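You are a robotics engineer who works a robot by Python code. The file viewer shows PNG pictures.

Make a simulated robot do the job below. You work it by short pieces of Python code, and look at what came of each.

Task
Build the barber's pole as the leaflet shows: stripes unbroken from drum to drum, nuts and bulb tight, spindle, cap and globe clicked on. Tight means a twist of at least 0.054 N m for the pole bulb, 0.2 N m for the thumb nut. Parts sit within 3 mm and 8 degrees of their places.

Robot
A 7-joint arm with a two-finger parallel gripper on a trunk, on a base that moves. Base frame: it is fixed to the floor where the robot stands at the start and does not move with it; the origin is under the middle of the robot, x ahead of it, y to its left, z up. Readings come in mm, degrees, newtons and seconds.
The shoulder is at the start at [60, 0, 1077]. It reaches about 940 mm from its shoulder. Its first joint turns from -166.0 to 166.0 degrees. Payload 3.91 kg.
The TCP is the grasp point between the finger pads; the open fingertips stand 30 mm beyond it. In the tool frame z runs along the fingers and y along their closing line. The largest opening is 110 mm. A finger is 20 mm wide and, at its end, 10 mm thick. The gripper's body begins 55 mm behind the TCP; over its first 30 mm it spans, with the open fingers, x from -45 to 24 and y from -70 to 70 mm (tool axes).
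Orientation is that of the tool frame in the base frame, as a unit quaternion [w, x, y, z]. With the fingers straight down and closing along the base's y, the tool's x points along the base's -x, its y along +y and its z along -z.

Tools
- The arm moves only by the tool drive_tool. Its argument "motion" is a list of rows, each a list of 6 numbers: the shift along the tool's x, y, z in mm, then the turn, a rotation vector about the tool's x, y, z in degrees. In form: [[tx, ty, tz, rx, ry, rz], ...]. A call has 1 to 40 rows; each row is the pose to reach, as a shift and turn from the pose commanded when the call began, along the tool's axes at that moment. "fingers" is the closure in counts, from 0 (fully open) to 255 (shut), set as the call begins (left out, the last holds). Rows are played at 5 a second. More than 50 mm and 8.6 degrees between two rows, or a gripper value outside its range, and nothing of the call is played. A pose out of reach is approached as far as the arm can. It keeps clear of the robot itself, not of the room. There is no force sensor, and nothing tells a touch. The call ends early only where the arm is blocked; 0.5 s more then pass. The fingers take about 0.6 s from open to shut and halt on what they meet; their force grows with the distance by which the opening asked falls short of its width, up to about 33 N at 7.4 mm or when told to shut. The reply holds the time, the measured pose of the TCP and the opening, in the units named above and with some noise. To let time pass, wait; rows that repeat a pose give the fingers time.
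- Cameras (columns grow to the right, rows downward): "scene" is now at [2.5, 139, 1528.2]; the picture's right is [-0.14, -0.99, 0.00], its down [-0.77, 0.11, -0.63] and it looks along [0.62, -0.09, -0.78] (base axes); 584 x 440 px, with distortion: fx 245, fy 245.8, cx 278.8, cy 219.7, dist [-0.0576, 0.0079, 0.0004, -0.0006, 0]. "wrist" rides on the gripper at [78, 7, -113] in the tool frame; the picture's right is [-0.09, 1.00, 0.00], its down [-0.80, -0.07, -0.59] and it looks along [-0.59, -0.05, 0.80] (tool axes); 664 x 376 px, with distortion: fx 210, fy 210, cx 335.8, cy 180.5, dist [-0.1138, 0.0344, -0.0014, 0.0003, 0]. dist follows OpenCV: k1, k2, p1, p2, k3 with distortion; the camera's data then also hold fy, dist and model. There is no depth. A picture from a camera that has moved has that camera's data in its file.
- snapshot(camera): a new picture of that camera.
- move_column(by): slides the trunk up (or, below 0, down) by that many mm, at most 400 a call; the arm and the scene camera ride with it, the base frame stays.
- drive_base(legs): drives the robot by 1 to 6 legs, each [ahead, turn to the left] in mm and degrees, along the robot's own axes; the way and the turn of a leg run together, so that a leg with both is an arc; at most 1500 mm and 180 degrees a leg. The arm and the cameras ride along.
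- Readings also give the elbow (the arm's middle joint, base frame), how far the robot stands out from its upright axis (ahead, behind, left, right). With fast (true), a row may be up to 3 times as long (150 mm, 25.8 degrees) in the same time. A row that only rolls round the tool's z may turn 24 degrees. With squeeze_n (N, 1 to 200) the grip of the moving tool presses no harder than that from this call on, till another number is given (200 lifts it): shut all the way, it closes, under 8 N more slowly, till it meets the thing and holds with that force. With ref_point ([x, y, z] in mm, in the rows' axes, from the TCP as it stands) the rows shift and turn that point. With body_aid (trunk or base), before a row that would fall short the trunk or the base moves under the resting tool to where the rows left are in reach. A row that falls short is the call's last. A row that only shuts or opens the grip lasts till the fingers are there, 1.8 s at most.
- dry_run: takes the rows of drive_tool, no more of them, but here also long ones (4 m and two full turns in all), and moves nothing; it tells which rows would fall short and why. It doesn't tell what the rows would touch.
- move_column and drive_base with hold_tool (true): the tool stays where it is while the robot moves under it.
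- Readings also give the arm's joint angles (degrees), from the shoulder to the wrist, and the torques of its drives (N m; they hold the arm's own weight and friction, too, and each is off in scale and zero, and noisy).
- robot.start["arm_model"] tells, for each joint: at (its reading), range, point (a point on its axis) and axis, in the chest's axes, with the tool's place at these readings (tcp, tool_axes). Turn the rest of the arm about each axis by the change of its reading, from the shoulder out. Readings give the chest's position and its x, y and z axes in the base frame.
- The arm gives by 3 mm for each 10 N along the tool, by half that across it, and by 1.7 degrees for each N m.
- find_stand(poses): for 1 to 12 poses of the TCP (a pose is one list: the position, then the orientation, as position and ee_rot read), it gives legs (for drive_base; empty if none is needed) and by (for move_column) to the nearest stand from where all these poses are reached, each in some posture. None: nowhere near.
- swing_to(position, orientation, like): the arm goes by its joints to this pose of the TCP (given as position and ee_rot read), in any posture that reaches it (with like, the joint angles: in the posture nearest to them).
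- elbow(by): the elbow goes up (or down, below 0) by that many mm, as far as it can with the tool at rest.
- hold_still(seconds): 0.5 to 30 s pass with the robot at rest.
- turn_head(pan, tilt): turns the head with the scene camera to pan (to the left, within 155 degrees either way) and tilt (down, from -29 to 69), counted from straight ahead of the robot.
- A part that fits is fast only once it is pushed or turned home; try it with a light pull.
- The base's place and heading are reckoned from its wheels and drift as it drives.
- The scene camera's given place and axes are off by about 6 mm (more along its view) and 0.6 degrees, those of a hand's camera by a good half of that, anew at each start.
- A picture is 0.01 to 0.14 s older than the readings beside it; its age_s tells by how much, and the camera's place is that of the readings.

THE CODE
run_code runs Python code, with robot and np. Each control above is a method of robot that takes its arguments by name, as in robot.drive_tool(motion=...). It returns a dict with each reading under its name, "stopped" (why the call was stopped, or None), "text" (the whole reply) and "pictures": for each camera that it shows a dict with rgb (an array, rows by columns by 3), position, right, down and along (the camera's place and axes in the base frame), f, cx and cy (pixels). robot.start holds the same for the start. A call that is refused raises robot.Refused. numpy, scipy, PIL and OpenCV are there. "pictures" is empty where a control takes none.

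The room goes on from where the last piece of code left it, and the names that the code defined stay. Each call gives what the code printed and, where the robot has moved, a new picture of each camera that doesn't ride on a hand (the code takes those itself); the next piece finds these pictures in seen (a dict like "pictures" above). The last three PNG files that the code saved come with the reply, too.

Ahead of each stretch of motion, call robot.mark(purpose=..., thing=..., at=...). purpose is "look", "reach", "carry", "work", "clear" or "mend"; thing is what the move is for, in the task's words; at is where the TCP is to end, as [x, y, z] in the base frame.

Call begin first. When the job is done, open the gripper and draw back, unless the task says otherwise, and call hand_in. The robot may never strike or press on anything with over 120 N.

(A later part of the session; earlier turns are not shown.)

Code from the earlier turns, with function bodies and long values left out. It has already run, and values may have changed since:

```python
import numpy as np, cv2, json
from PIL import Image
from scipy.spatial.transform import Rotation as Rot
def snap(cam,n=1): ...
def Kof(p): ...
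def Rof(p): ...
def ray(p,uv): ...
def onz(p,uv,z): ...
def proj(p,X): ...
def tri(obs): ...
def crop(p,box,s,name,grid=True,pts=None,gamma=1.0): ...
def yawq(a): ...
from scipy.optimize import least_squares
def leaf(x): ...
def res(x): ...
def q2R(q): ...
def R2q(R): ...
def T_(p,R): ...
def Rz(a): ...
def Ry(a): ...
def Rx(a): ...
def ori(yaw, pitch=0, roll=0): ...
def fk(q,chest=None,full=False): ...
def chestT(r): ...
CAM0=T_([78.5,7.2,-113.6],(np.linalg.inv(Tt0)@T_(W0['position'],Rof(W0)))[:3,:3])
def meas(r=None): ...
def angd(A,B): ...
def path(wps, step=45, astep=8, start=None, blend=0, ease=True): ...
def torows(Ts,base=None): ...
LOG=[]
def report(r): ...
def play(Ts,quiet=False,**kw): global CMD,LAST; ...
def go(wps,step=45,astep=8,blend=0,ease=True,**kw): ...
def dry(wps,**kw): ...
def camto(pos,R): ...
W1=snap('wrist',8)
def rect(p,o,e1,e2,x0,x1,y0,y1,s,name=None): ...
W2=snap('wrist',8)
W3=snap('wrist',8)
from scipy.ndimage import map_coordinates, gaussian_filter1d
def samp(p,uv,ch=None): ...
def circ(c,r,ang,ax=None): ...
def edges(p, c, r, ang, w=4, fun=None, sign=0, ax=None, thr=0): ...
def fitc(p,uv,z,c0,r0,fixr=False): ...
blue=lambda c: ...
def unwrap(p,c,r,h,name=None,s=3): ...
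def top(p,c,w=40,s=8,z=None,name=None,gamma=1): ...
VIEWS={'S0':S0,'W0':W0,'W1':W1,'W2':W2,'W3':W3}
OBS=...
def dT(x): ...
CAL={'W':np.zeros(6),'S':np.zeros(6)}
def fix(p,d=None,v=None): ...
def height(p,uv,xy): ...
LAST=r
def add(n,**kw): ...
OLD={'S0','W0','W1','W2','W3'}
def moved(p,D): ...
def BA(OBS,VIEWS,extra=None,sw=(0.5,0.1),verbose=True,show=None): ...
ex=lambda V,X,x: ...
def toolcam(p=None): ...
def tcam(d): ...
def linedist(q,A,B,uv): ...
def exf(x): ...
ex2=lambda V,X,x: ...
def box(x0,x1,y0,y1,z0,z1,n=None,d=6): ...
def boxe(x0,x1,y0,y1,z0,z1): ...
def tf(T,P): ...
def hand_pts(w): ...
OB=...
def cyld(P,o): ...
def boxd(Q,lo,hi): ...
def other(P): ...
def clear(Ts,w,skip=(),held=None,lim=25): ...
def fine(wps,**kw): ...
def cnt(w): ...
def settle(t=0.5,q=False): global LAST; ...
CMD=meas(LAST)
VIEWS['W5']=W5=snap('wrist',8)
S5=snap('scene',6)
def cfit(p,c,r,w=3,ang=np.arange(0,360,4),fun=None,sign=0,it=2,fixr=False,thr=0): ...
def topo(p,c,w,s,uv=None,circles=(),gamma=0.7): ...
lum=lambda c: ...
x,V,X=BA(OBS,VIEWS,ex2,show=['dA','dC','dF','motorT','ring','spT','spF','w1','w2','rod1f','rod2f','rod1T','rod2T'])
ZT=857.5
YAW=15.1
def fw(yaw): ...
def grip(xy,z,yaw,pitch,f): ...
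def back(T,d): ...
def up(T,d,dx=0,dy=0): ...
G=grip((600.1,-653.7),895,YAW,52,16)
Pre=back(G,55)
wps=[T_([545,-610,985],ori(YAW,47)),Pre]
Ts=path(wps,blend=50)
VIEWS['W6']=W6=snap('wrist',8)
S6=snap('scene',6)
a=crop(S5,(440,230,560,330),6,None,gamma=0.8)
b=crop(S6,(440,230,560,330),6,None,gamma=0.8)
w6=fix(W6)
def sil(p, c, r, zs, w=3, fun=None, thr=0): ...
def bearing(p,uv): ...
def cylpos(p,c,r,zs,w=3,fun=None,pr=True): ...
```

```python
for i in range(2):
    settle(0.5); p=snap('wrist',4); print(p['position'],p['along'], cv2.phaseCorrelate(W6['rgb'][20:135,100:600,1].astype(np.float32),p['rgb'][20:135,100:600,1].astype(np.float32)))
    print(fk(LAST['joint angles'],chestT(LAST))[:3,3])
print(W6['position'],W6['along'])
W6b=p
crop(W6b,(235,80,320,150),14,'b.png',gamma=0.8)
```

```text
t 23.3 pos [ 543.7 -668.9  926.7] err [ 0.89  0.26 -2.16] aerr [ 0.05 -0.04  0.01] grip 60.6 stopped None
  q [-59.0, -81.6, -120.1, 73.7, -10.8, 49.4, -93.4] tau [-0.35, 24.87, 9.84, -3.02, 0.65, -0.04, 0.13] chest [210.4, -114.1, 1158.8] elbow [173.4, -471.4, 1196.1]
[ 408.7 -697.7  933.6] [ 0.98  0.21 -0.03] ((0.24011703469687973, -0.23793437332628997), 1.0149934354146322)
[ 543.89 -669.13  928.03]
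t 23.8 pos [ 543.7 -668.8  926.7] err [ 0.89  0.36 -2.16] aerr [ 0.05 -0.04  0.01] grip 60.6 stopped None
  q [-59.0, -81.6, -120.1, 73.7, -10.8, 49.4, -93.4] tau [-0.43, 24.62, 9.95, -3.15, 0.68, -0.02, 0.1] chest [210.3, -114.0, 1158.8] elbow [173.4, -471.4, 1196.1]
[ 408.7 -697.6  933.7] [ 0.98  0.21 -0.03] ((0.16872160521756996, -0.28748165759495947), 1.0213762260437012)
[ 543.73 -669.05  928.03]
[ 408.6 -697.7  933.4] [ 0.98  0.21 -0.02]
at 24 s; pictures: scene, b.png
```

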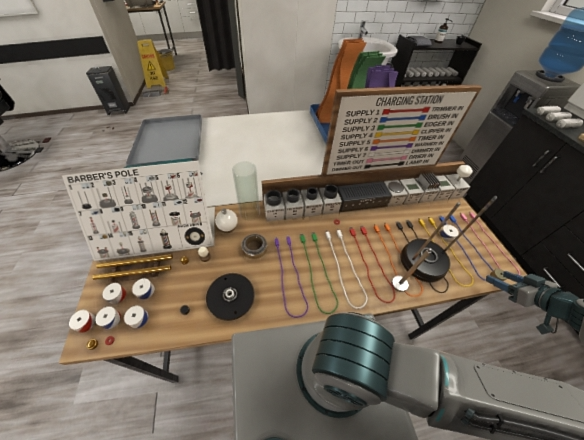

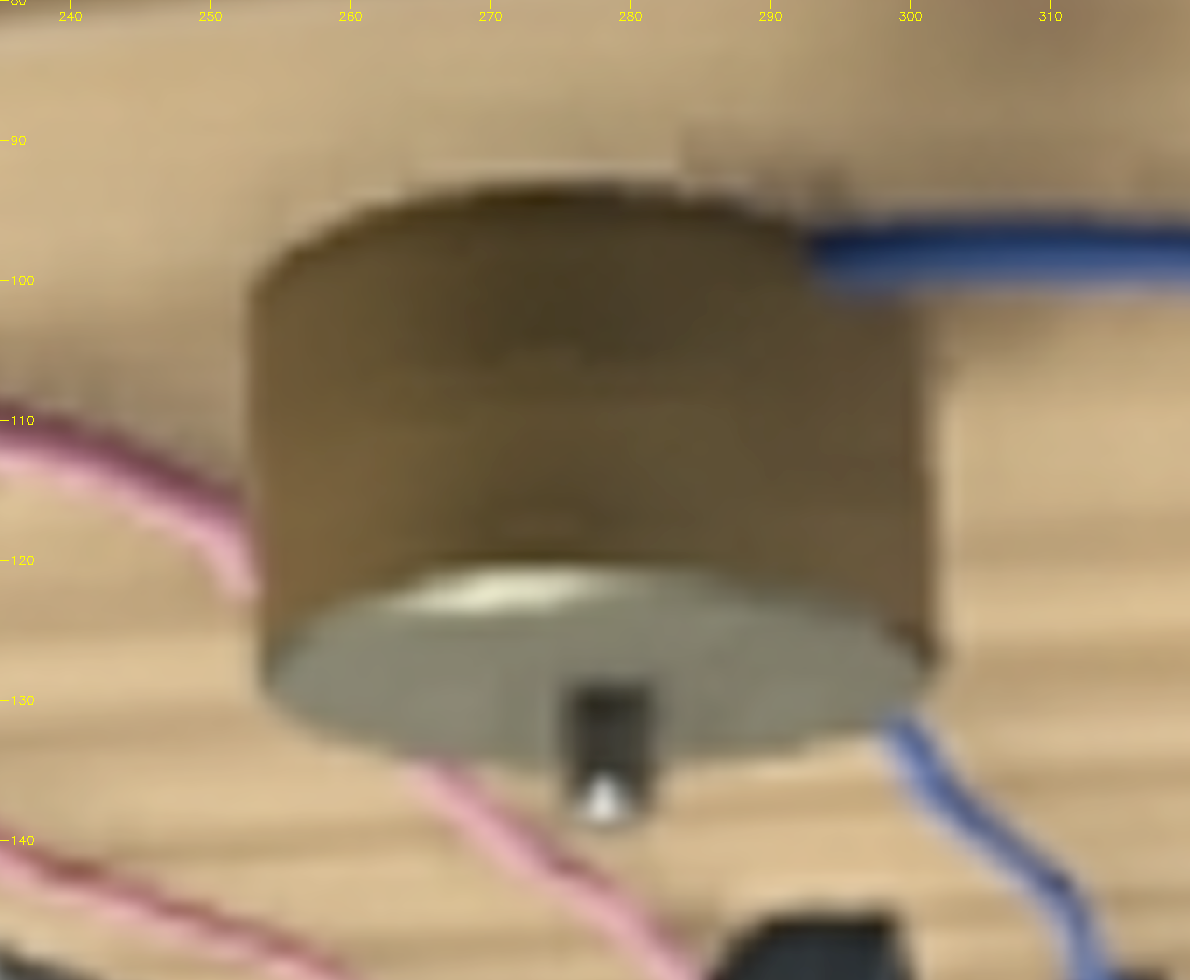

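```python
VIEWS['W6']=W6=W6b
del OBS['motorS2']
add('motor2T',W6=(277.8,128.0),S6=(500.4,273.6))
add('dF',W6=(351.9,159.1)); add('spT',W6=(633.3,293.0))
x,V,X=BA(OBS,VIEWS,ex2,show=['dC','dF','motorT','motor2T','ring','spT','spF','w1','w2','rod1f','rod2f','rod1T','rod2T'])
w6=V['W6']; c,b=cylpos(w6,(586,-708.7),20,np.arange(863,880,1.5))
for uv in [(275.5,93.2),(274.5,120.3)]: print(height(w6,uv,c-20*fw(b)[:2]))
print(height(w6,(277.8,128),c),height(w6,(278,138),c))
c5,b=cylpos(V['W5'],(600,-653.7),20,np.arange(863,880,1.5))
```

```text
W [-3.88 -0.01 -1.85 -0.02  0.16 -0.11] [0.29 0.44 0.59 0.12 0.07 0.06]
S [ 8.04  4.39  9.82  0.09  0.25 -0.14] [1.65 1.95 1.07 0.15 0.1  0.08]
drift [ 1.02 -5.92  0.36]
S0 [-0.04 -0.1  -0.26  0.05  0.02 -0.03]
W0 [ 0.12  0.36  0.11 -0.05  0.01  0.1 ]
W1 [-0.06 -0.16 -0.18  0.04  0.03 -0.02]
W2 [-0.23  0.14  0.28  0.01 -0.03  0.05]
W3 [ 0.17 -0.28 -0.27  0.05 -0.01  0.03]
S4 [ 0.11  0.05  0.34  0.02  0.01 -0.01]
W4 [ 0.04  0.54 -0.66 -0.02  0.04  0.04]
W5 [-0.05 -0.41  0.24 -0.01 -0.04 -0.11]
S5 [ 0.02  0.04 -0.01 -0.02  0.    0.01]
W6 [ 0.1  -0.14 -0.11 -0.01  0.03 -0.09]
S6 [-0.02  0.06  0.01 -0.04 -0.02  0.02]
dC [385.04 444.62 889.29] [1.3  1.14 0.7 ] {'S0': (0.0, -0.0), 'W3': (0.1, -0.1), 'S4': (0.2, -0.0)}
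w1 [317.05 502.85 860.11] [1.45 1.23 1.68] {'S0': (0.0, -0.1), 'W3': (0.0, -0.0), 'S4': (0.0, -0.0)}
dF [ 756.86 -594.09  889.31] [1.34 0.72 0.69] {'S0': (0.3, 0.3), 'S4': (-0.1, 0.1), 'W4': (0.1, 0.2), 'W5': (0.0, -0.1), 'S5': (-0.0, 0.0), 'W6': (-0.1, 0.2), 'S6': (-0.1, 0.1)}
rod1f [ 619.91 -408.52  898.12] [1.   0.73 0.89] {'S4': (-0.4, 0.6), 'W4': (0.1, -0.5), 'W5': (-0.2, 0.4)}
spT [ 547.82 -360.06 1068.07] [0.69 0.81 0.68] {'S0': (0.2, -0.8), 'S4': (-0.2, -0.1), 'W4': (-0.3, 0.6), 'W5': (0.1, -0.4), 'W6': (0.1, -0.2)}
spF [ 547.48 -360.    867.35] [0.87 0.74 0.89] {'S0': (-0.3, 0.4), 'S4': (-0.3, 0.0), 'W4': (-0.3, 0.1), 'W5': (-0.0, 0.0)}
w2 [ 794.2  -176.39  858.97] [1.21 0.94 1.2 ] {'S0': (0.3, 0.3), 'W3': (0.0, 0.2), 'S4': (-0.0, 0.1), 'W4': (0.0, 0.2), 'W5': (0.0, -0.1)}
ring [ 635.42 -464.35  904.37] [1.04 0.7  0.85] {'S0': (-0.2, -0.2), 'S4': (-0.1, -0.0), 'W4': (-0.0, -0.2), 'W5': (-0.1, 0.0)}
motorT [ 600.52 -653.95  885.42] [2.69 2.14 2.89] {'W5': (-0.0, -0.0), 'S4': (-0.2, 0.0), 'S0': (0.1, -0.1)}
rod2f [ 650.18 -520.32  898.95] [1.19 0.73 0.92] {'W5': (0.0, 0.0), 'S4': (1.3, -0.9), 'W4': (0.3, -0.5)}
rod1T [ 619.5  -407.93 1168.9 ] [5.03 4.5  3.71] {'S5': (0.1, 0.0), 'S0': (-0.1, -0.0)}
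rod2T [ 649.48 -518.7  1170.8 ] [5.8  5.99 4.05] {'S5': (-0.0, -0.0), 'S0': (0.1, 0.0)}
motor2T [ 587.84 -709.38  881.18] [2.22 0.68 0.91] {'W6': (0.0, -0.0), 'S6': (0.0, -0.0)}
cyl by size [ 584.68 -708.76] | at given range [ 586.   -708.81] r there 20.15 spread 0.12266923459702327 0.5367212176799812
[ 564.65 -709.    861.02]
[ 564.56 -710.53  882.03]
[ 584.66 -709.25  882.1 ] [ 584.65 -709.48  890.58]
cyl by size [ 598.44 -652.34] | at given range [ 600.08 -653.6 ] r there 20.20 spread 1.0925394930505758 0.6925088217074078
at 24 s; pictures: none, as the robot has not moved
```

```python
CAL['W']=x[:6].copy(); CAL['S']=x[6:12].copy(); Cw=CAM0@dT(CAL['W'])
def sync():
    global CMD
    CMD=meas(LAST)
sync()
OB['motor']=(586,-709,20.5,ZT,890)
G=grip((586,-709),895.5,YAW,52,16); wps=[back(G,45),G]
Ts=path(wps,step=25,blend=15); clear(Ts,60,lim=30); dry(wps,step=25,blend=15)
robot.mark(purpose='reach',thing='motor',at=G[:3,3].tolist())
r=play(Ts); settle()
VIEWS['W7']=W7=snap('wrist',6)
crop(W7,(260,100,420,220),8,'a.png',gamma=0.8)
cylpos(fix(W7),(586,-709),20,np.arange(862,867,1.));
```

```text
clear 5 {('finger', 'motor'): (9.5, 3), ('finger', 'table'): (11.7, 4)}
every row is in reach
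t 25.2 pos [ 569.7 -713.8  897. ] err [-0.85 -0.63  1.5 ] aerr [ 0.11 -0.08  0.17] grip 60.6 stopped None
  q [-70.9, -84.7, -130.2, 54.2, 1.7, 57.0, -101.6] tau [0.27, 27.37, 8.04, -4.47, 0.64, 0.02, 0.16] chest [210.5, -114.1, 1159.1] elbow [247.3, -483.6, 1167.1]
t 25.7 pos [ 569.2 -713.8  897.2] err [-1.35 -0.63  1.7 ] aerr [ 0.05 -0.04  0.01] grip 60.6 stopped None
  q [-70.8, -84.7, -130.2, 54.3, 1.7, 57.0, -101.5] tau [-0.34, 27.35, 7.74, -4.39, 0.7, 0.08, 0.13] chest [210.3, -114.1, 1159.1] elbow [246.7, -482.8, 1171.1]
cyl by size [ 582.97 -711.03] | at given range [ 586.3  -710.23] r there 20.44 spread 0.05831405385306881 0.05431668802488577
at 26 s; pictures: scene, a.png
```

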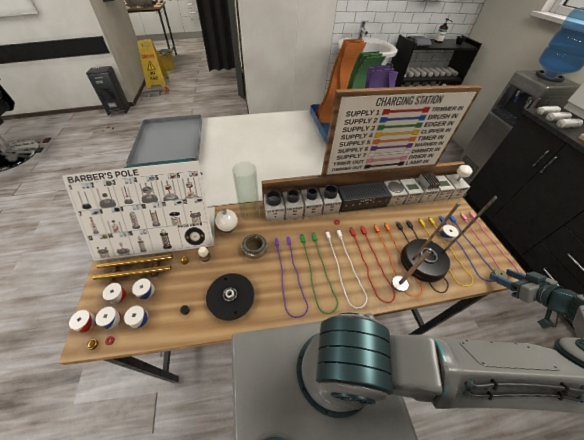

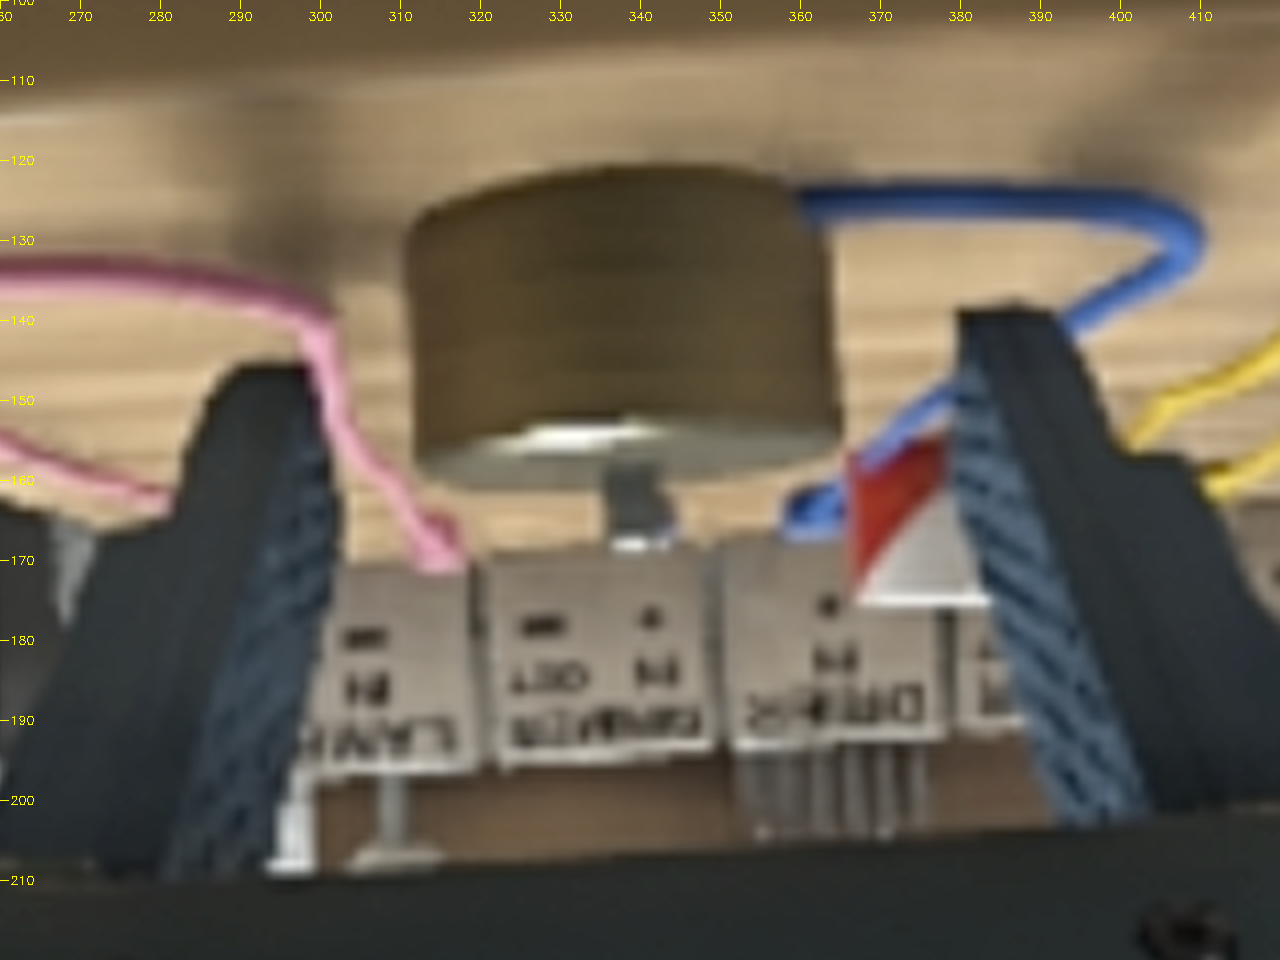

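```python
def xbear(*pb):
    A=[];b=[]
    for p,be in pb:
        n=np.array([-np.sin(np.radians(be)),np.cos(np.radians(be))]); A.append(n); b.append(n@p['position'][:2])
    return np.linalg.lstsq(np.array(A),np.array(b),rcond=None)[0]
w6=fix(W6); w7=fix(W7)
_,b6=cylpos(w6,(589,-709),20.5,np.arange(863,879,1.)); _,b7=cylpos(w7,(589,-709.5),20.5,np.arange(862,879,1.))
c=xbear((w6,b6),(w7,b7)); print(c)
for p,uv,b in[(w7,(338,120.6),b7),(w6,(275.5,93.2),b6),(w7,(339,152.2),b7)]: print(height(p,uv,c-20.8*fw(b)[:2]))
sync(); G=grip(c,894.5,YAW,52,16.5)
go(G,step=10,quiet=True); r=play([CMD],fingers=255,squeeze_n=25); settle()
W8=snap('wrist',6); crop(W8,(260,100,420,220),8,'a.png',gamma=0.8); Tg=meas()
```

```text
cyl by size [ 589.16 -709.03] | at given range [ 589.   -709.02] r there 20.48 spread 0.13438331393331063 0.5456650479617191
cyl by size [ 587.63 -709.95] | at given range [ 589.03 -709.61] r there 20.68 spread 0.14641849892451395 0.1450761725571407
[ 591.12 -709.1 ]
[ 570.61 -712.82  859.1 ]
[ 570.28 -709.32  858.49]
[ 570.8  -713.6   881.15]
t 27.3 pos [ 575.2 -713.7  893.9] err [ 0.01 -0.3  -0.6 ] aerr [-0.08 -0.21  0.07] grip 40.9 stopped None
  q [-72.2, -84.0, -132.5, 54.1, 4.7, 56.5, -102.8] tau [-0.73, 27.49, 7.87, -5.27, 0.92, 0.22, 0.18] chest [212.2, -112.6, 1156.8] elbow [254.6, -483.9, 1172.9]
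t 27.8 pos [ 575.3 -713.6  893.8] err [ 0.11 -0.2  -0.7 ] aerr [-0.14 -0.11  0.18] grip 40.9 stopped None
  q [-72.2, -84.0, -132.5, 54.0, 4.7, 56.5, -102.8] tau [-0.19, 27.85, 8.11, -5.05, 0.88, 0.16, 0.09] chest [212.2, -112.6, 1156.8] elbow [254.6, -483.9, 1172.9]
at 28 s; pictures: scene, a.png
```

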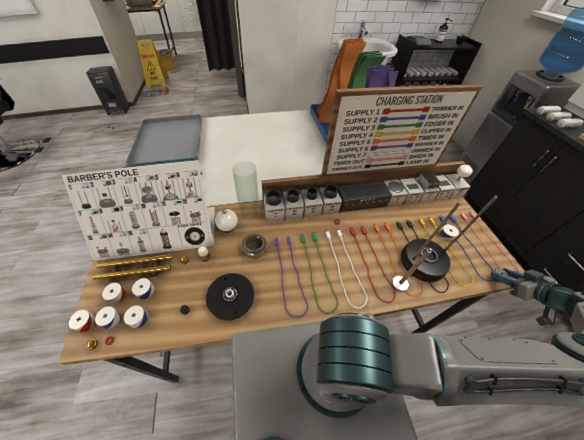

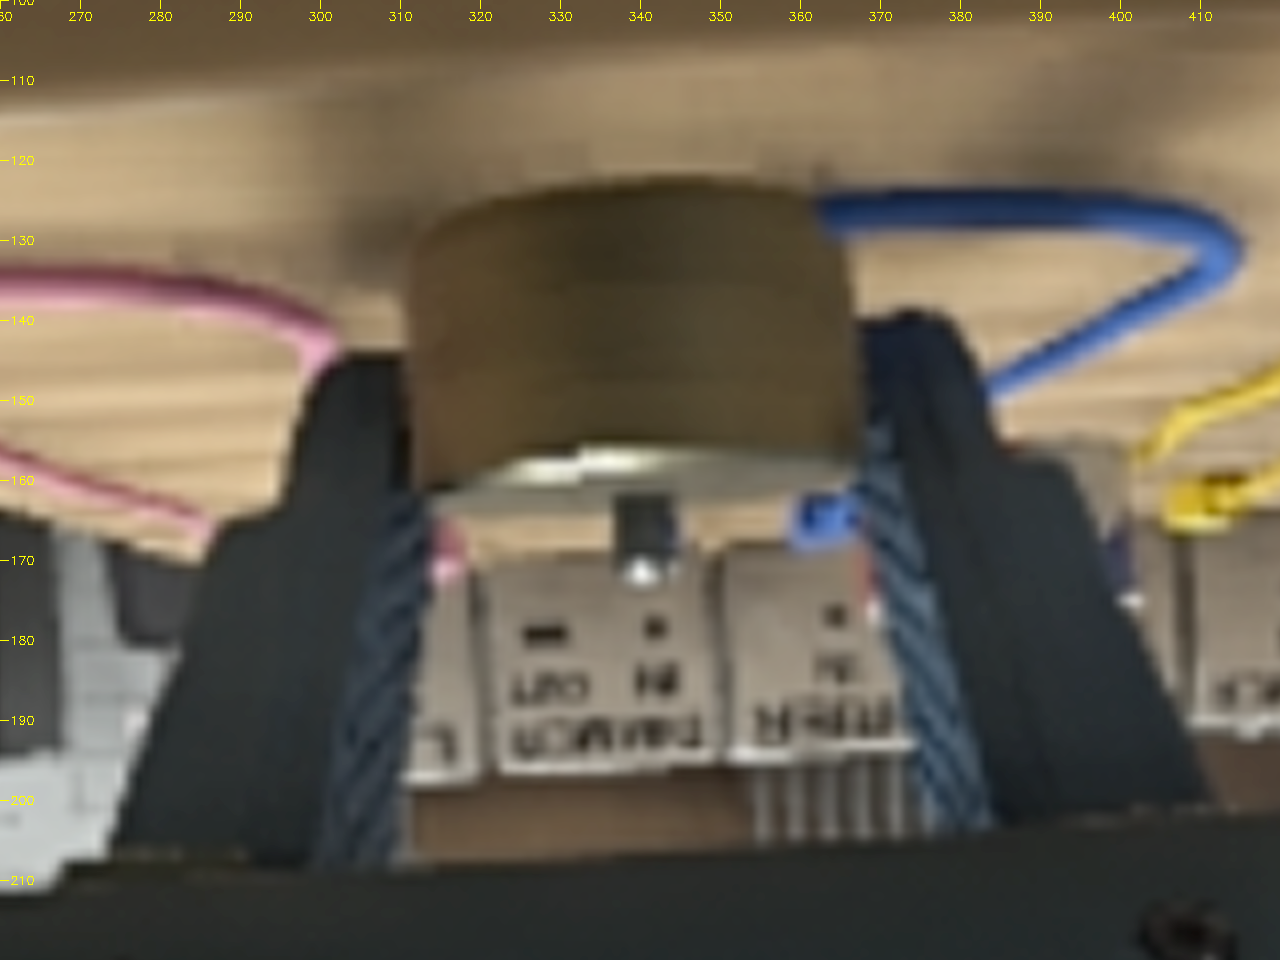

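```python
ZT=858.6
def midline(p,c,r,zs,w=3.0,tol=0.8):
    out=[]
    for z in zs:
        L,R=sil(p,c,r,[z],w,thr=3)
        if len(L) and len(R):
            uv=(L[0]+R[0])/2
            if not(3<uv[0]<p['rgb'].shape[1]-3 and 3<uv[1]<p['rgb'].shape[0]-3): continue
            D=np.linalg.norm(np.array(c[:2])-p['position'][:2]); wd=np.radians(bearing(p,L[0])-bearing(p,R[0]))[0]*D
            if abs(wd-2*r)<tol*2+D/400: out.append(np.r_[uv,wd,z])
    return np.array(out)
LOBS={'rod1':{},'rod2':{}}
def addrod(name,vn,zs,r=3.0,c=None):
    p=fix(VIEWS[vn]); c=OB[name][:2] if c is None else c; m=midline(p,c,r,zs)
    if len(m)<3: print(name,vn,'few'); return
    b=bearing(p,m[:,:2]); D=np.linalg.norm(np.array(c)-p['position'][:2]); b0=np.degrees(np.arctan2(*(np.array(c)-p['position'][:2])[::-1])); off=np.radians(b-b0)*D
    k=np.abs(off-np.median(off))<0.8; m=m[k]; off=off[k]
    g=np.array_split(np.arange(len(m)),min(3,max(1,len(m)//4))); 
    LOBS[name][vn]=[m[i,:2] for i in g]
    print(name,vn,len(m),'width %.2f'%np.median(m[:,2]),'off',[round(float(off[i].mean()),2) for i in g],'z',[round(float(m[i,3].mean())) for i in g])
VIEWS['W8']=W8
for n in('rod1','rod2'):
    addrod(n,'W5',np.arange(905,1010,3)); addrod(n,'W6',np.arange(903,945,2)); addrod(n,'W4',np.arange(905,1080,4)); addrod(n,'W7',np.arange(903,925,1.5));addrod(n,'W8',np.arange(903,925,1.5))
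crop(W8,(400,100,664,376),4,'a.png',gamma=0.7)
w8=fix(W8); c8,b8=cylpos(w8,(591,-709.1),21,np.arange(861,867,0.5)); print(b8, height(w8,(340,122.2),c8-21*fw(b8)[:2]))
print(tf(np.linalg.inv(Tg),[np.r_[c8,ZT],[591.1,-709.1,ZT]]))
print(LAST['robot x, y, heading'],LAST['chest axes'])
```

```text
rod1 W5 22 width 7.39 off [-0.39, -0.18, -0.27] z [924, 950, 971]
rod1 W6 19 width 7.57 off [-1.4, -1.37, -1.36] z [909, 924, 938]
rod1 W4 37 width 7.72 off [0.5, 0.65, 0.76] z [933, 1000, 1055]
rod1 W7 15 width 7.95 off [-0.64, -0.81, -0.68] z [906, 914, 921]
rod1 W8 3 width 5.92 off [-2.21] z [918]
rod2 W5 26 width 7.46 off [0.76, 0.93, 1.04] z [936, 965, 991]
rod2 W6 16 width 7.99 off [-0.97, -0.78, -1.25] z [910, 921, 932]
rod2 W4 32 width 7.42 off [0.9, 1.01, 1.09] z [925, 969, 1011]
rod2 W7 6 width 7.87 off [-0.65] z [918]
rod2 W8 2 width 5.44 off [-1.84] z [909]
cyl by size [ 596.83 -708.68] | at given range [ 591.24 -710.06] r there 20.24 spread 0.3355654134718727 0.5814379923261205
13.858563586363767 [ 576.04 -712.17  860.32]
[[14.21 -0.82 39.04]
 [17.67  0.28 34.59]]
[208.9, -114.1, 11.6] [[0.9796, 0.2009, 0.0], [-0.2009, 0.9796, 0.0003], [0.0001, -0.0003, 1.0]]
at 28 s; pictures: a.png
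```

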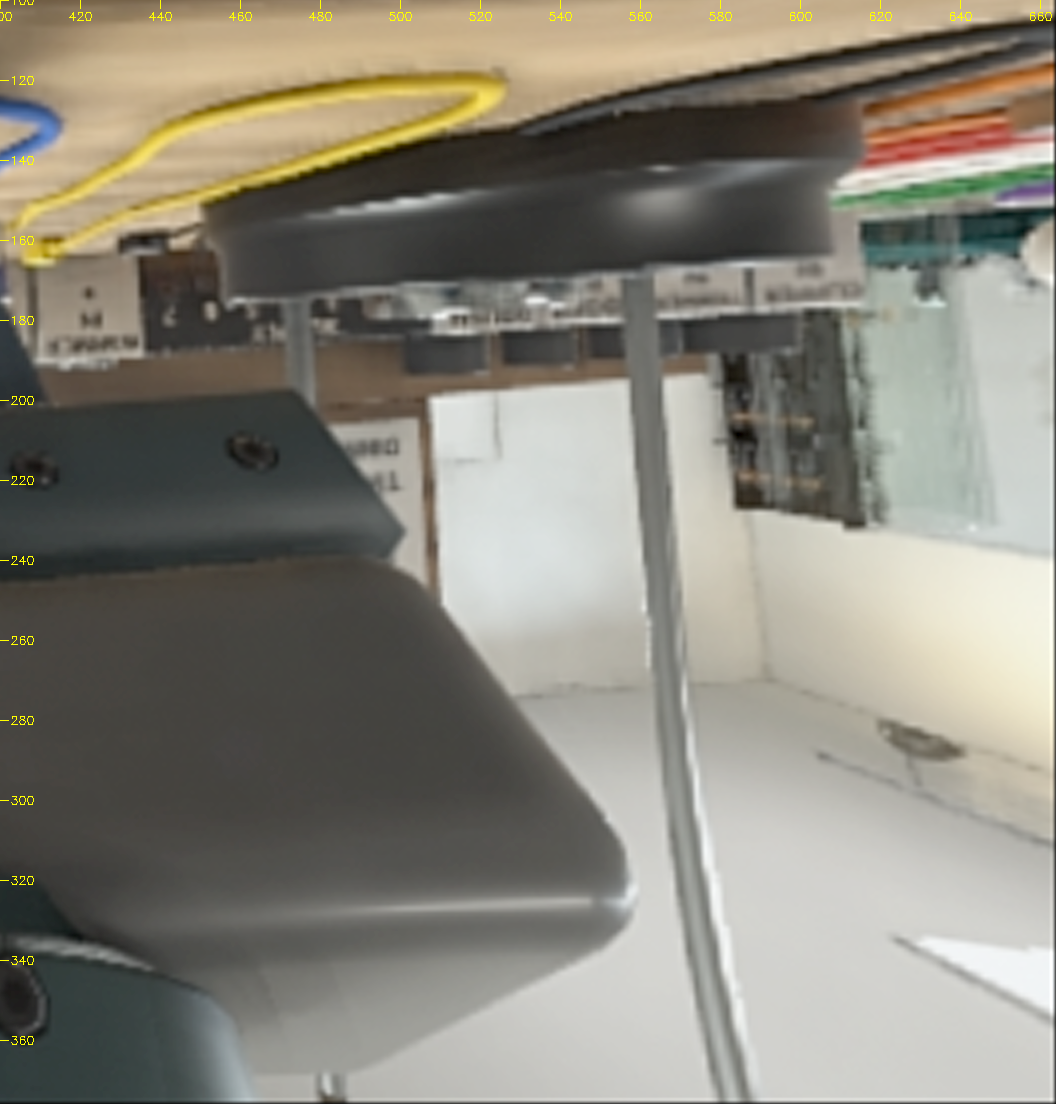

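```python
VIEWS['W7']=W7
for n in('rod1','rod2'):
    for vn,zs in(('W5',np.arange(905,1010,3)),('W6',np.arange(903,945,2)),('W4',np.arange(905,1080,4)),('W7',np.arange(903,925,1.5)),('W8',np.arange(903,925,1.5))):
        if n=='rod1' and vn in('W7','W8'): zs=np.arange(905,1080,4)
        addrod(n,vn,zs,r=3.8)
for n in('rod1','rod2'): OBS[n+'f'].pop('S4',None); OBS[n+'f'].pop('W4',None)
del OBS['rod1f'],OBS['rod2f']
def BA(OBS,VIEWS,extra=None,sw=(0.4,0.1),show=None,lines=LOBS):
    names=list(OBS); vn=list(VIEWS); N0=15+6*len(vn); ln_=list(lines); N1=N0+2*len(ln_)
    X0=np.array([tri([(fix(VIEWS[v]),uv) for v,uv in OBS[n].items()])[0] for n in names])
    L0=np.array([OB[n][:2] for n in ln_],float)
    def nrm(p,uv):
        uv=np.array(uv,float).reshape(-1,1,2); n=cv2.undistortPointsIter(uv,Kof(p),np.array(p['dist']),None,None,(3,100,1e-9)).reshape(-1,2); return np.c_[n,np.ones(len(n))]
    T0={v:T_(VIEWS[v]['position'],Rof(VIEWS[v])) for v in vn}
    po={v:([i for i,n in enumerate(names) if v in OBS[n]],[OBS[n][v] for n in names if v in OBS[n]]) for v in vn}
    lo={v:[(j,nrm(VIEWS[v],g)) for j,n in enumerate(ln_) if v in lines[n] for g in lines[n][v]] for v in vn}
    def poses(x):
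        D=T_([x[12],x[13],0],Rz(x[14])); dw,ds=dT(x[:6]),dT(x[6:12])
        return {v:(D if v in OLD else np.eye(4))@T0[v]@(dw if v[0]=='W' else ds)@dT(x[15+6*i:21+6*i]) for i,v in enumerate(vn)}
    def pj(p,c):
        xx,y=c[:,0]/c[:,2],c[:,1]/c[:,2]; k1,k2,p1,p2,k3=p['dist']; r2=xx*xx+y*y; f=1+k1*r2+k2*r2**2
        return np.c_[(xx*f+2*p1*xx*y+p2*(r2+2*xx*xx))*p['f']+p['cx'],(y*f+p1*(r2+2*y*y)+2*p2*xx*y)*p['fy']+p['cy']]
    def f(x):
        TT=poses(x); XX=x[N1:].reshape(-1,3); LL=x[N0:N1].reshape(-1,2); r=[x[:3]/2.5,x[3:6]/0.3,x[6:9]/5,x[9:12]/0.5,x[12:14]/20,x[14:15]/2]
        r.append((x[15:N0].reshape(-1,6)/np.array([sw[0]]*3+[sw[1]]*3)).ravel())
        for v in vn:
            T=TT[v]
            if po[v][0]: r.append(((pj(VIEWS[v],(XX[po[v][0]]-T[:3,3])@T[:3,:3])-np.array(po[v][1]))/0.35).ravel())
            for j,g in lo[v]:
                d=g@T[:3,:3].T; e=LL[j]-T[:2,3]; e=e/np.linalg.norm(e); r.append([np.mean((d[:,0]*e[1]-d[:,1]*e[0])/np.linalg.norm(d,axis=1))*VIEWS[v]['f']/0.2])
        X=dict(zip(names,XX)); X.update(zip(ln_,LL))
        if extra: r.append(extra(None,X,x))
        return np.concatenate(r)
    s=least_squares(f,np.r_[CAL['W'],CAL['S'],np.zeros(N0-12),L0.ravel(),X0.ravel()],loss='soft_l1',f_scale=2,x_scale='jac',max_nfev=25)
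    TT=poses(s.x); V={}
    for v in vn:
        q=dict(VIEWS[v]); q['raw']=VIEWS[v]; q['position']=TT[v][:3,3]; q['right'],q['down'],q['along']=TT[v][:3,:3].T; V[v]=q
    X=dict(zip(names,s.x[N1:].reshape(-1,3))); X.update(zip(ln_,s.x[N0:N1].reshape(-1,2)))
    C=np.linalg.inv(s.jac.T@s.jac); sd=np.sqrt(np.diag(C))
    print('W',s.x[:6],sd[:6]);print('S',s.x[6:12],sd[6:12])
    for i,v in enumerate(vn):
        if v[0]=='W' and i>=len(vn)-8: print(v,s.x[15+6*i:21+6*i])
    for j,n in enumerate(ln_): print(n,X[n],sd[N0+2*j:][:2])
    for i,n in enumerate(names):
        if show is None or n in show: print(n,X[n],sd[N1+3*i:][:3],{v:tuple((proj(V[v],X[n])-uv).round(1).tolist()) for v,uv in OBS[n].items()})
    return s.x,V,X
ex3=lambda V,X,x:np.r_[ex2(V,X,x),((X['rod1']+X['rod2'])/2-X['ring'][:2])/0.1,(X['spT']-X['spF'])[:2]/0.2]
import time; t0=time.time()
x,V,X=BA(OBS,VIEWS,ex3,show=['dC','dF','ring','spT','spF','w1','w2']); print(time.time()-t0, np.linalg.norm(X['rod1']-X['rod2']),np.degrees(np.arctan2(*(X['rod1']-X['rod2'])[::-1])))
```

```text
rod1 W5 25 width 7.45 off [-0.29, -0.2, -0.28] z [931, 958, 982]
rod1 W6 19 width 7.90 off [-1.49, -1.53, -1.54] z [909, 924, 938]
rod1 W4 43 width 7.83 off [0.68, 0.66, 0.82] z [935, 995, 1051]
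rod1 W7 35 width 7.38 off [-0.63, -0.62, -1.43] z [933, 983, 1036]
rod1 W8 22 width 7.60 off [-2.61, -2.62, -2.55] z [940, 981, 1012]
rod2 W5 26 width 7.45 off [0.77, 0.93, 1.05] z [936, 965, 991]
rod2 W6 20 width 8.31 off [-1.09, -1.03, -1.19] z [911, 925, 938]
rod2 W4 31 width 7.45 off [0.99, 1.03, 1.1] z [929, 971, 1011]
rod2 W7 14 width 8.61 off [-1.07, -0.87, -0.65] z [906, 915, 922]
rod2 W8 2 width 9.40 off [-1.43] z [910]
W [-3.93 -0.21 -1.93 -0.1   0.18 -0.12] [0.28 0.38 0.58 0.09 0.06 0.05]
S [ 8.58  5.2  10.43  0.18  0.21 -0.15] [1.6  1.84 1.   0.14 0.1  0.08]
W4 [ 0.05  0.39 -0.49 -0.06  0.05  0.02]
W5 [-0.2  -0.31  0.12 -0.03 -0.04 -0.07]
W6 [ 0.2  -0.14  0.02  0.04  0.01 -0.07]
W7 [ 0.05 -0.    0.13  0.   -0.06  0.01]
W8 [-0.03 -0.   -0.19 -0.03  0.1  -0.03]
rod1 [ 621.3  -408.11] [0.67 0.59]
rod2 [ 651.98 -519.63] [0.73 0.5 ]
dC [385.48 444.52 889.21] [1.16 1.07 0.66] {'S0': (0.0, -0.0), 'W3': (0.1, -0.1), 'S4': (0.2, -0.0)}
w1 [317.49 502.74 859.87] [1.28 1.16 1.66] {'S0': (0.0, -0.1), 'W3': (0.0, -0.0), 'S4': (0.0, 0.0)}
dF [ 757.88 -594.03  889.23] [1.1  0.68 0.66] {'S0': (0.4, 0.2), 'S4': (0.0, 0.1), 'W4': (0.2, 0.1), 'W5': (0.2, -0.1), 'S5': (0.0, 0.0), 'W6': (-0.3, 0.2), 'S6': (-0.1, 0.1)}
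spT [ 548.1  -359.49 1068.29] [0.61 0.68 0.62] {'S0': (0.2, -0.9), 'S4': (-0.2, -0.2), 'W4': (-0.3, 0.4), 'W5': (0.2, -0.4), 'W6': (-0.0, -0.2)}
spF [ 548.09 -359.52  867.07] [0.63 0.67 0.8 ] {'S0': (-0.3, 0.4), 'S4': (-0.3, 0.1), 'W4': (-0.2, -0.1), 'W5': (-0.1, 0.2)}
w2 [ 794.83 -176.03  859.45] [1.06 0.9  1.1 ] {'S0': (0.3, 0.2), 'W3': (0.1, 0.2), 'S4': (0.0, 0.1), 'W4': (0.0, 0.1), 'W5': (0.0, -0.1)}
ring [ 636.62 -463.9   904.01] [0.69 0.54 0.76] {'S0': (-0.3, -0.2), 'S4': (-0.2, -0.1), 'W4': (0.4, -0.2), 'W5': (0.1, 0.2)}
15.83708667755127 115.6590090010033 105.38390625983476
at 28 s; pictures: none, as the robot has not moved
```

```python
CAL['W']=x[:6].copy(); CAL['S']=x[6:12].copy(); Cw=CAM0@dT(CAL['W'])
PC=X['ring'][:2].copy(); YAW=15.4
OB.update({'rod1':(*X['rod1'],4,898,1170),'rod2':(*X['rod2'],4,898,1170),'base':(*PC,80,ZT,899),'ring':(*PC,28,898,904.3)})
OB.pop('motor')
def objT(xy,z,yaw=0): return T_([xy[0],xy[1],z],Rz(yaw))
def cylpts(r,z0,z1): return np.vstack([circ([0,0,z],r,np.arange(0,360,10)) for z in np.linspace(z0,z1,max(2,int((z1-z0)/6)+1))])
HOLD=np.linalg.inv(Tg)@objT((591.2,-709.4),ZT,15.1)   # object frame (bottom centre) in the tool frame
def tool_for(xy,z,yaw): return objT(xy,z,yaw)@np.linalg.inv(HOLD)
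def objnow(): return meas()@HOLD
sync()
H=tool_for(PC,916,YAW)
wps=[up(CMD,45,-8,5),tool_for((575,-590),935,YAW),tool_for(PC-65*fw(YAW)[:2],932,YAW),H]
Ts=path(wps,step=35,blend=35); clear(Ts,42,held=tf(HOLD,cylpts(21,0,30)),skip=('table',),lim=25); dry(wps,step=35,blend=35)
```

```text
clear 11 {('held', 'ring'): (11.7, 10), ('finger', 'rod1'): (20.1, 10), ('finger', 'rod2'): (20.2, 10), ('finger', 'ring'): (20.5, 10), ('held', 'base'): (17.0, 10)}
every row is in reach
at 28 s; pictures: scene
```

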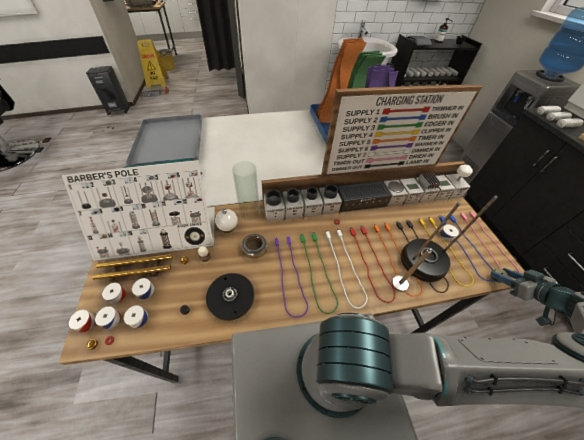

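```python
robot.mark(purpose='carry',thing='motor',at=tool_for(PC,898.5,YAW)[:3,3].tolist())
play(Ts,quiet=True); settle()
VIEWS['W9']=W9=snap('wrist',8); w9=fix(W9); O=objnow(); print(O[:3,3])
pts=np.vstack([circ([*PC,904],22,np.arange(0,360,10)),circ([*PC,904],28,np.arange(0,360,10)),circ(O[:3,3],21,np.arange(0,360,10))])
crop(W9,(250,70,430,200),8,'a.png',gamma=0.6,pts=proj(w9,pts))
for n in('rod1','rod2'): addrod(n,'W9',np.arange(903,960,1.5),r=3.8)
```

```text
t 30.9 pos [ 623.9 -470.7  952.7] err [ 3.16 -2.52  1.5 ] aerr [ 0.08  0.17 -0.26] grip 40.9 stopped None
  q [-61.4, -65.9, -123.8, 113.8, 10.0, 16.0, -100.2] tau [-0.24, 19.68, 9.74, -2.56, 0.27, 0.13, 0.13] chest [210.8, -112.7, 1157.7] elbow [194.7, -449.9, 1293.6]
[ 639.7  -466.44  917.46]
rod1 W9 33 width 7.68 off [-0.45, -0.42, -0.26] z [913, 931, 949]
rod2 W9 14 width 7.53 off [1.06, 0.87, 1.12] z [909, 918, 934]
at 31 s; pictures: scene, a.png
```

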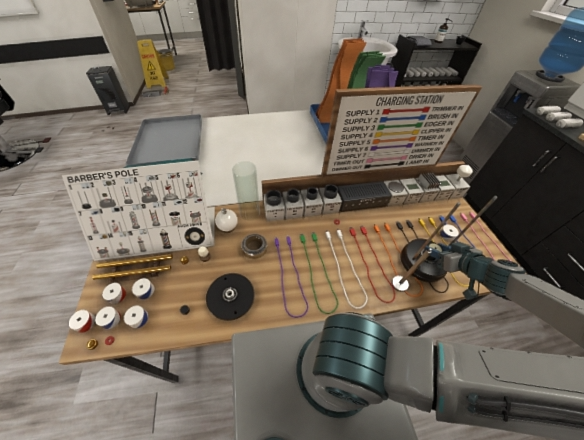

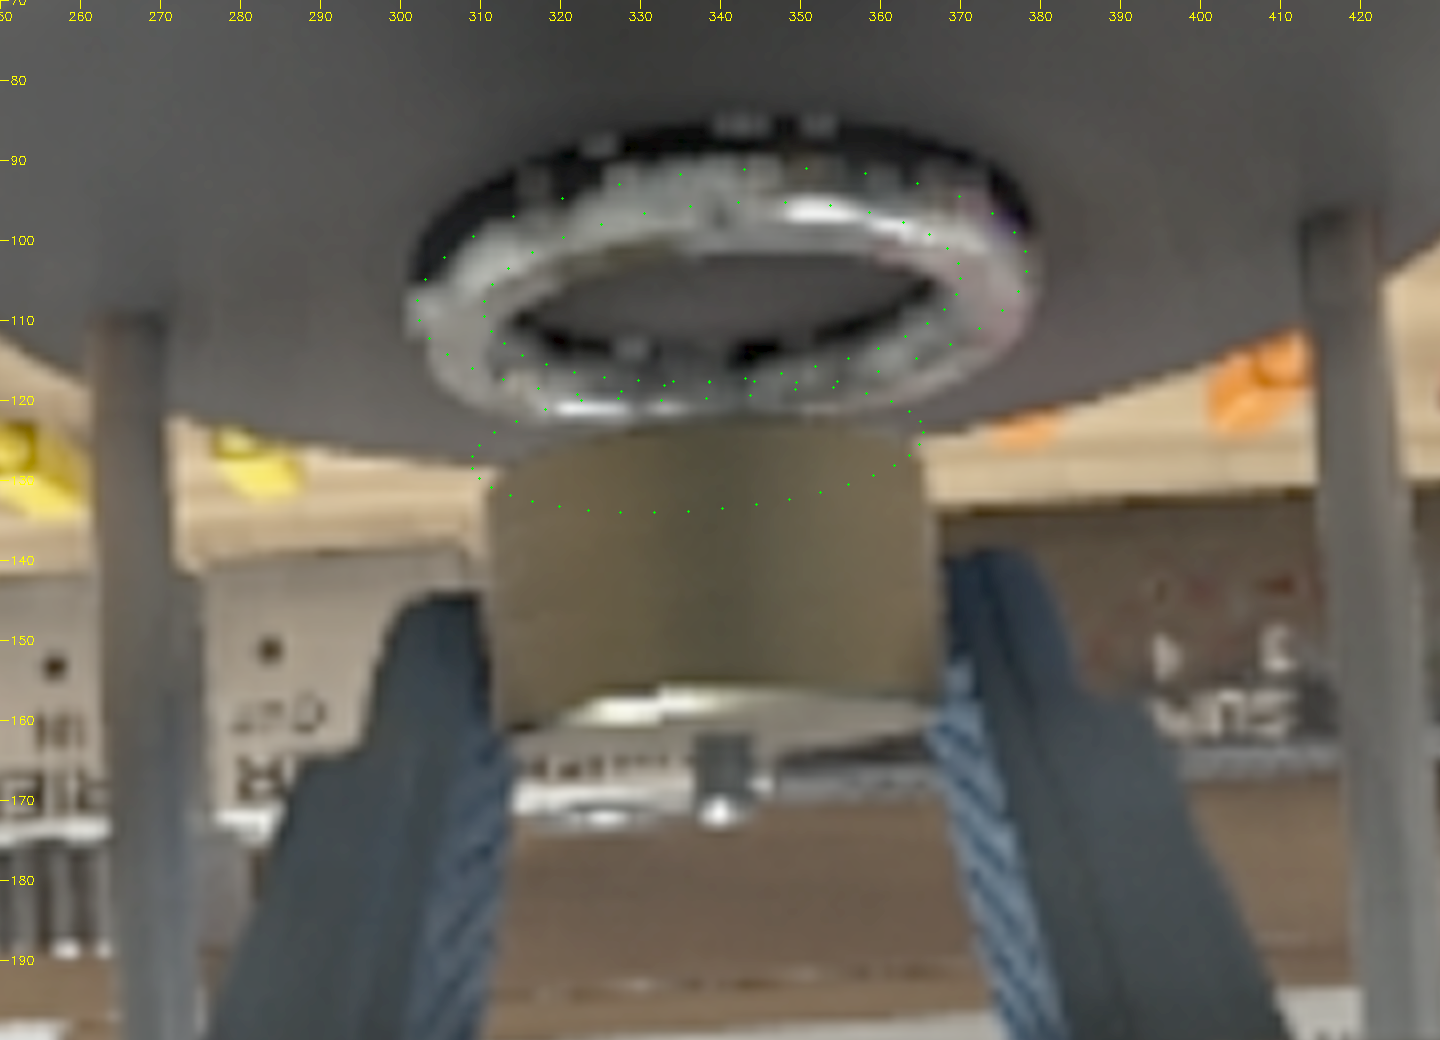

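```python
w7,w8=fix(W7),fix(W8)
print(w7['position'],w8['position'],w9['position']); print(Rof(w7)[:,2]*1000,Rof(w8)[:,2]*1000)
print(ray(w7,(338,120.6)),ray(w8,(340,122.2)))
c9,b9=cylpos(w9,O[:2,3],21,np.arange(922,930,0.5)); print(height(w9,(342,122.3),c9-21*fw(b9)[:2]),height(w9,(342,155.6),c9-21*fw(b9)[:2]))
c8,b8=cylpos(w8,(591,-709.1),21,np.arange(866,870,0.5))
a=crop(W7,(230,100,430,200),7,None,gamma=0.8); b=crop(W8,(230,100,430,200),7,None,gamma=0.8)
Image.fromarray(np.vstack([a,b])).save('a.png')
x,V,X=BA(OBS,VIEWS,ex3,show=['dC','dF','ring','spT','spF']); print(np.linalg.norm(X['rod1']-X['rod2']))
```

```text
[ 431.83 -747.63  903.88] [ 441.53 -747.03  902.58] [ 489.33 -503.33  961.48]
[976.52 214.02 -24.63] [976.66 213.41 -24.44]
[ 0.93  0.23 -0.3 ] [ 0.93  0.24 -0.29]
cyl by size [ 641.4  -465.32] | at given range [ 639.53 -465.79] r there 20.74 spread 0.336838484598626 1.036532369767892
[ 620.3  -467.72  920.1 ] [ 620.7  -469.16  942.04]
cyl by size [ 593.   -709.74] | at given range [ 591.27 -710.16] r there 20.76 spread 0.04982691599795673 0.07902742223353101
W [-3.89 -0.09 -2.07 -0.1   0.16 -0.13] [0.28 0.39 0.58 0.09 0.06 0.05]
S [ 8.66  5.19 10.36  0.19  0.19 -0.17] [1.6  1.85 0.99 0.14 0.1  0.08]
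W4 [ 0.09  0.41 -0.38 -0.08  0.09 -0.01]
W5 [-0.07 -0.16  0.52 -0.06 -0.02 -0.06]
W6 [ 0.24 -0.12  0.12  0.04 -0.01 -0.07]
W7 [-0.    0.    0.17  0.   -0.09  0.01]
W8 [-0.07  0.   -0.15 -0.03  0.07 -0.03]
W9 [-0.11 -0.01 -0.96  0.03 -0.02  0.01]
rod1 [ 621.72 -407.86] [0.67 0.51]
rod2 [ 652.65 -519.23] [0.71 0.42]
dC [385.34 444.64 889.29] [1.15 1.07 0.67] {'S0': (0.0, -0.0), 'W3': (0.1, -0.1), 'S4': (0.2, -0.0)}
dF [ 758.7  -593.86  889.3 ] [1.08 0.62 0.66] {'S0': (0.4, 0.2), 'S4': (0.1, 0.1), 'W4': (0.2, 0.1), 'W5': (0.2, -0.1), 'S5': (0.0, 0.0), 'W6': (-0.2, 0.2), 'S6': (-0.1, 0.1)}
spT [ 548.44 -359.15 1068.55] [0.61 0.6  0.61] {'S0': (0.2, -0.9), 'S4': (-0.2, -0.2), 'W4': (-0.3, 0.4), 'W5': (0.2, -0.4), 'W6': (-0.0, -0.2)}
spF [ 548.45 -359.19  867.33] [0.64 0.59 0.8 ] {'S0': (-0.3, 0.4), 'S4': (-0.4, 0.1), 'W4': (-0.2, -0.2), 'W5': (-0.0, 0.2)}
ring [ 637.17 -463.58  904.18] [0.68 0.45 0.77] {'S0': (-0.3, -0.2), 'S4': (-0.2, -0.1), 'W4': (0.4, -0.2), 'W5': (0.1, 0.3)}
115.59057194134952
at 31 s; pictures: a.png
```

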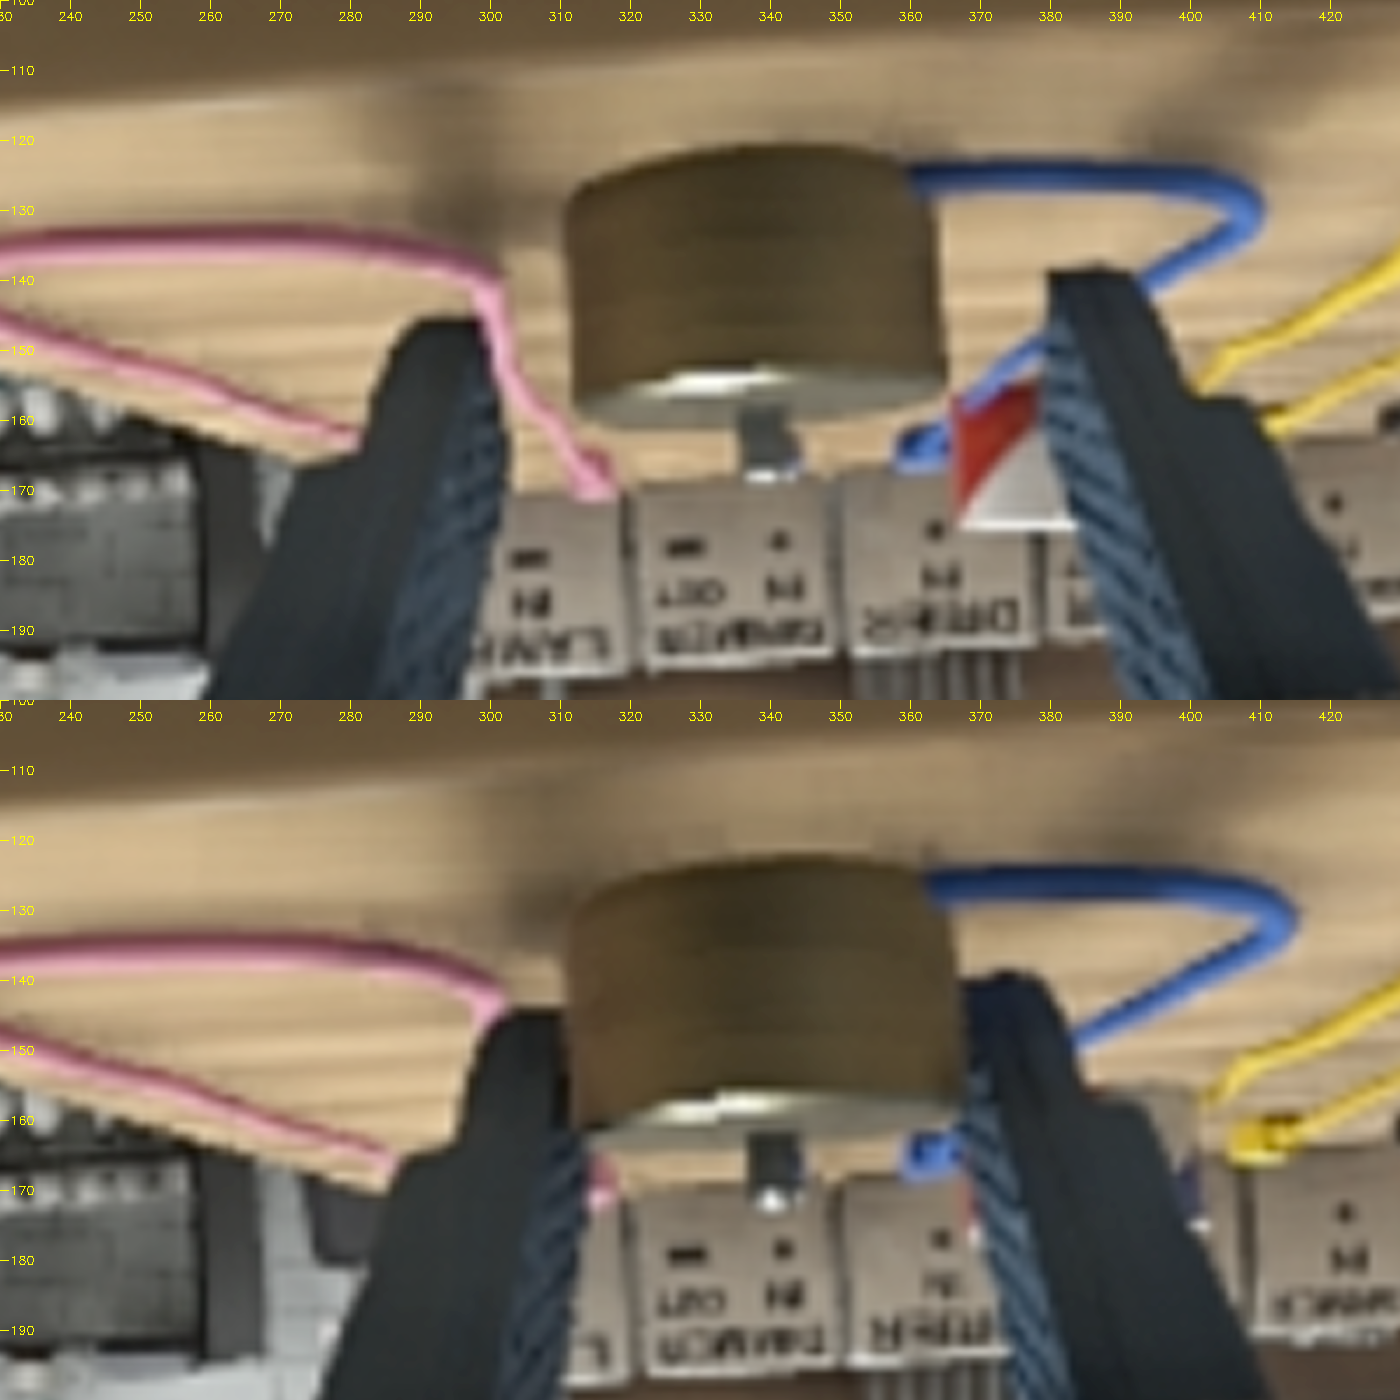

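```python
def off(p,pos,q): 
    D=np.linalg.inv(T_(pos,q2R(q)))@T_(p['position'],Rof(p)); return D[:3,3],np.degrees(Rot.from_matrix(CAM0[:3,:3].T@D[:3,:3]).as_rotvec())
print('W9',off(W9,LAST['position'],LAST['ee_rot']))
print('W8',(np.linalg.inv(Tg)@T_(W8['position'],Rof(W8)))[:3,3])
for n,p,i in(('W1',W1,0),('W2',W2,1),('W3',W3,2),('W5',W5,4),('W6',W6,5),('W7',W7,6)): print(n,off(p,LOG[i][1]['position'],LOG[i][1]['ee_rot']),LOG[i][1]['t'])
print(W7['position'],W8['position'])
print(LAST['text'])
print(fk(LAST['joint angles'],chestT(LAST))[:3,3])
for c,l in LOG: print(l['t'],np.array(l['position'])-fk(l['joint angles'],chestT(l))[:3,3],np.array(l['position'])-c[:3,3],l['chest position'],l['trunk travel left (down, up)'])
```

```text
W9 (array([  76.76,    7.87, -112.95]), array([-0.05, -0.05,  0.01]))
W8 [  76.14    6.77 -112.71]
W1 (array([  79.03,    6.8 , -113.92]), array([-0.01, -0.05,  0.05])) 4.6
W2 (array([  78.  ,    7.71, -113.6 ]), array([-0.09, -0.04, -0.12])) 6.2
W3 (array([  77.2 ,    5.01, -113.78]), array([-0.02,  0.  , -0.05])) 8.1
W5 (array([  79.85,    6.9 , -114.18]), array([-0.03,  0.08,  0.05])) 21.1
W6 (array([  78.69,    7.88, -113.25]), array([ 0.05, -0.15, -0.02])) 22.8
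W7 (array([  80.09,    7.49, -114.77]), array([ 0.01, -0.08, -0.11])) 25.2
[ 432.9 -743.4  904.3] [ 442.6 -742.8  903. ]
t: 30.9
position: [623.9, -470.7, 952.7]
ee_rot: [0.434, -0.12, 0.891, 0.058]
grip_width: 40.9
joint angles: [-61.4, -65.9, -123.8, 113.8, 10.0, 16.0, -100.2]
joint torques: [-0.24, 19.68, 9.74, -2.56, 0.27, 0.13, 0.13]
elbow: [194.7, -449.9, 1293.6]
trunk travel left (down, up): [-602.0, 8.0]
robot x, y, heading: [208.9, -114.1, 11.6]
stands out: [365.0, 254.0, 258.0, 494.0]
chest position: [210.8, -112.7, 1157.7]
chest axes: [[0.9796, 0.2009, 0.0], [-0.2009, 0.9796, 0.0002], [0.0, -0.0002, 1.0]]
head pan, tilt: [-8.0, 51.0]
[ 624.43 -468.24  953.79]
4.6 [-0.98  0.43 -1.21] [0.88 0.64 0.67] [1.2, -0.4, 1077.6] [-522.0, 88.0]
6.2 [-1.44 -0.1  -0.89] [ 0.86 -1.19 -0.4 ] [1.4, -0.5, 1077.6] [-522.0, 88.0]
8.1 [-2.11  1.82 -0.05] [ 0.22  2.27 -0.06] [1.4, -0.5, 1077.4] [-522.0, 88.0]
11.0 [-0.72  2.08 -1.19] [ 2.   1.4 -4.2] [1.3, -0.8, 1077.6] [-522.0, 88.0]
21.1 [ 1.44 -0.65 -1.02] [ 0.8  1.2 -0.6] [210.2, -112.2, 1157.1] [-602.0, 8.0]
22.8 [ 0.6   0.52 -1.22] [ 0.79  0.36 -2.36] [210.3, -113.9, 1158.8] [-602.0, 8.0]
25.2 [-0.3   0.6  -0.58] [-0.85 -0.63  1.5 ] [210.5, -114.1, 1159.1] [-602.0, 8.0]
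26.4 [-2.72 -1.55  0.04] [ 0.11 -0.5  -1.  ] [212.0, -112.6, 1156.8] [-602.0, 8.0]
27.3 [-2.75 -1.68 -0.24] [ 0.01 -0.3  -0.6 ] [212.2, -112.6, 1156.8] [-602.0, 8.0]
30.4 [-0.85 -2.56 -1.06] [ 3.66 -2.42  1.4 ] [210.9, -112.8, 1157.7] [-602.0, 8.0]
at 31 s; pictures: none, as the robot has not moved
```

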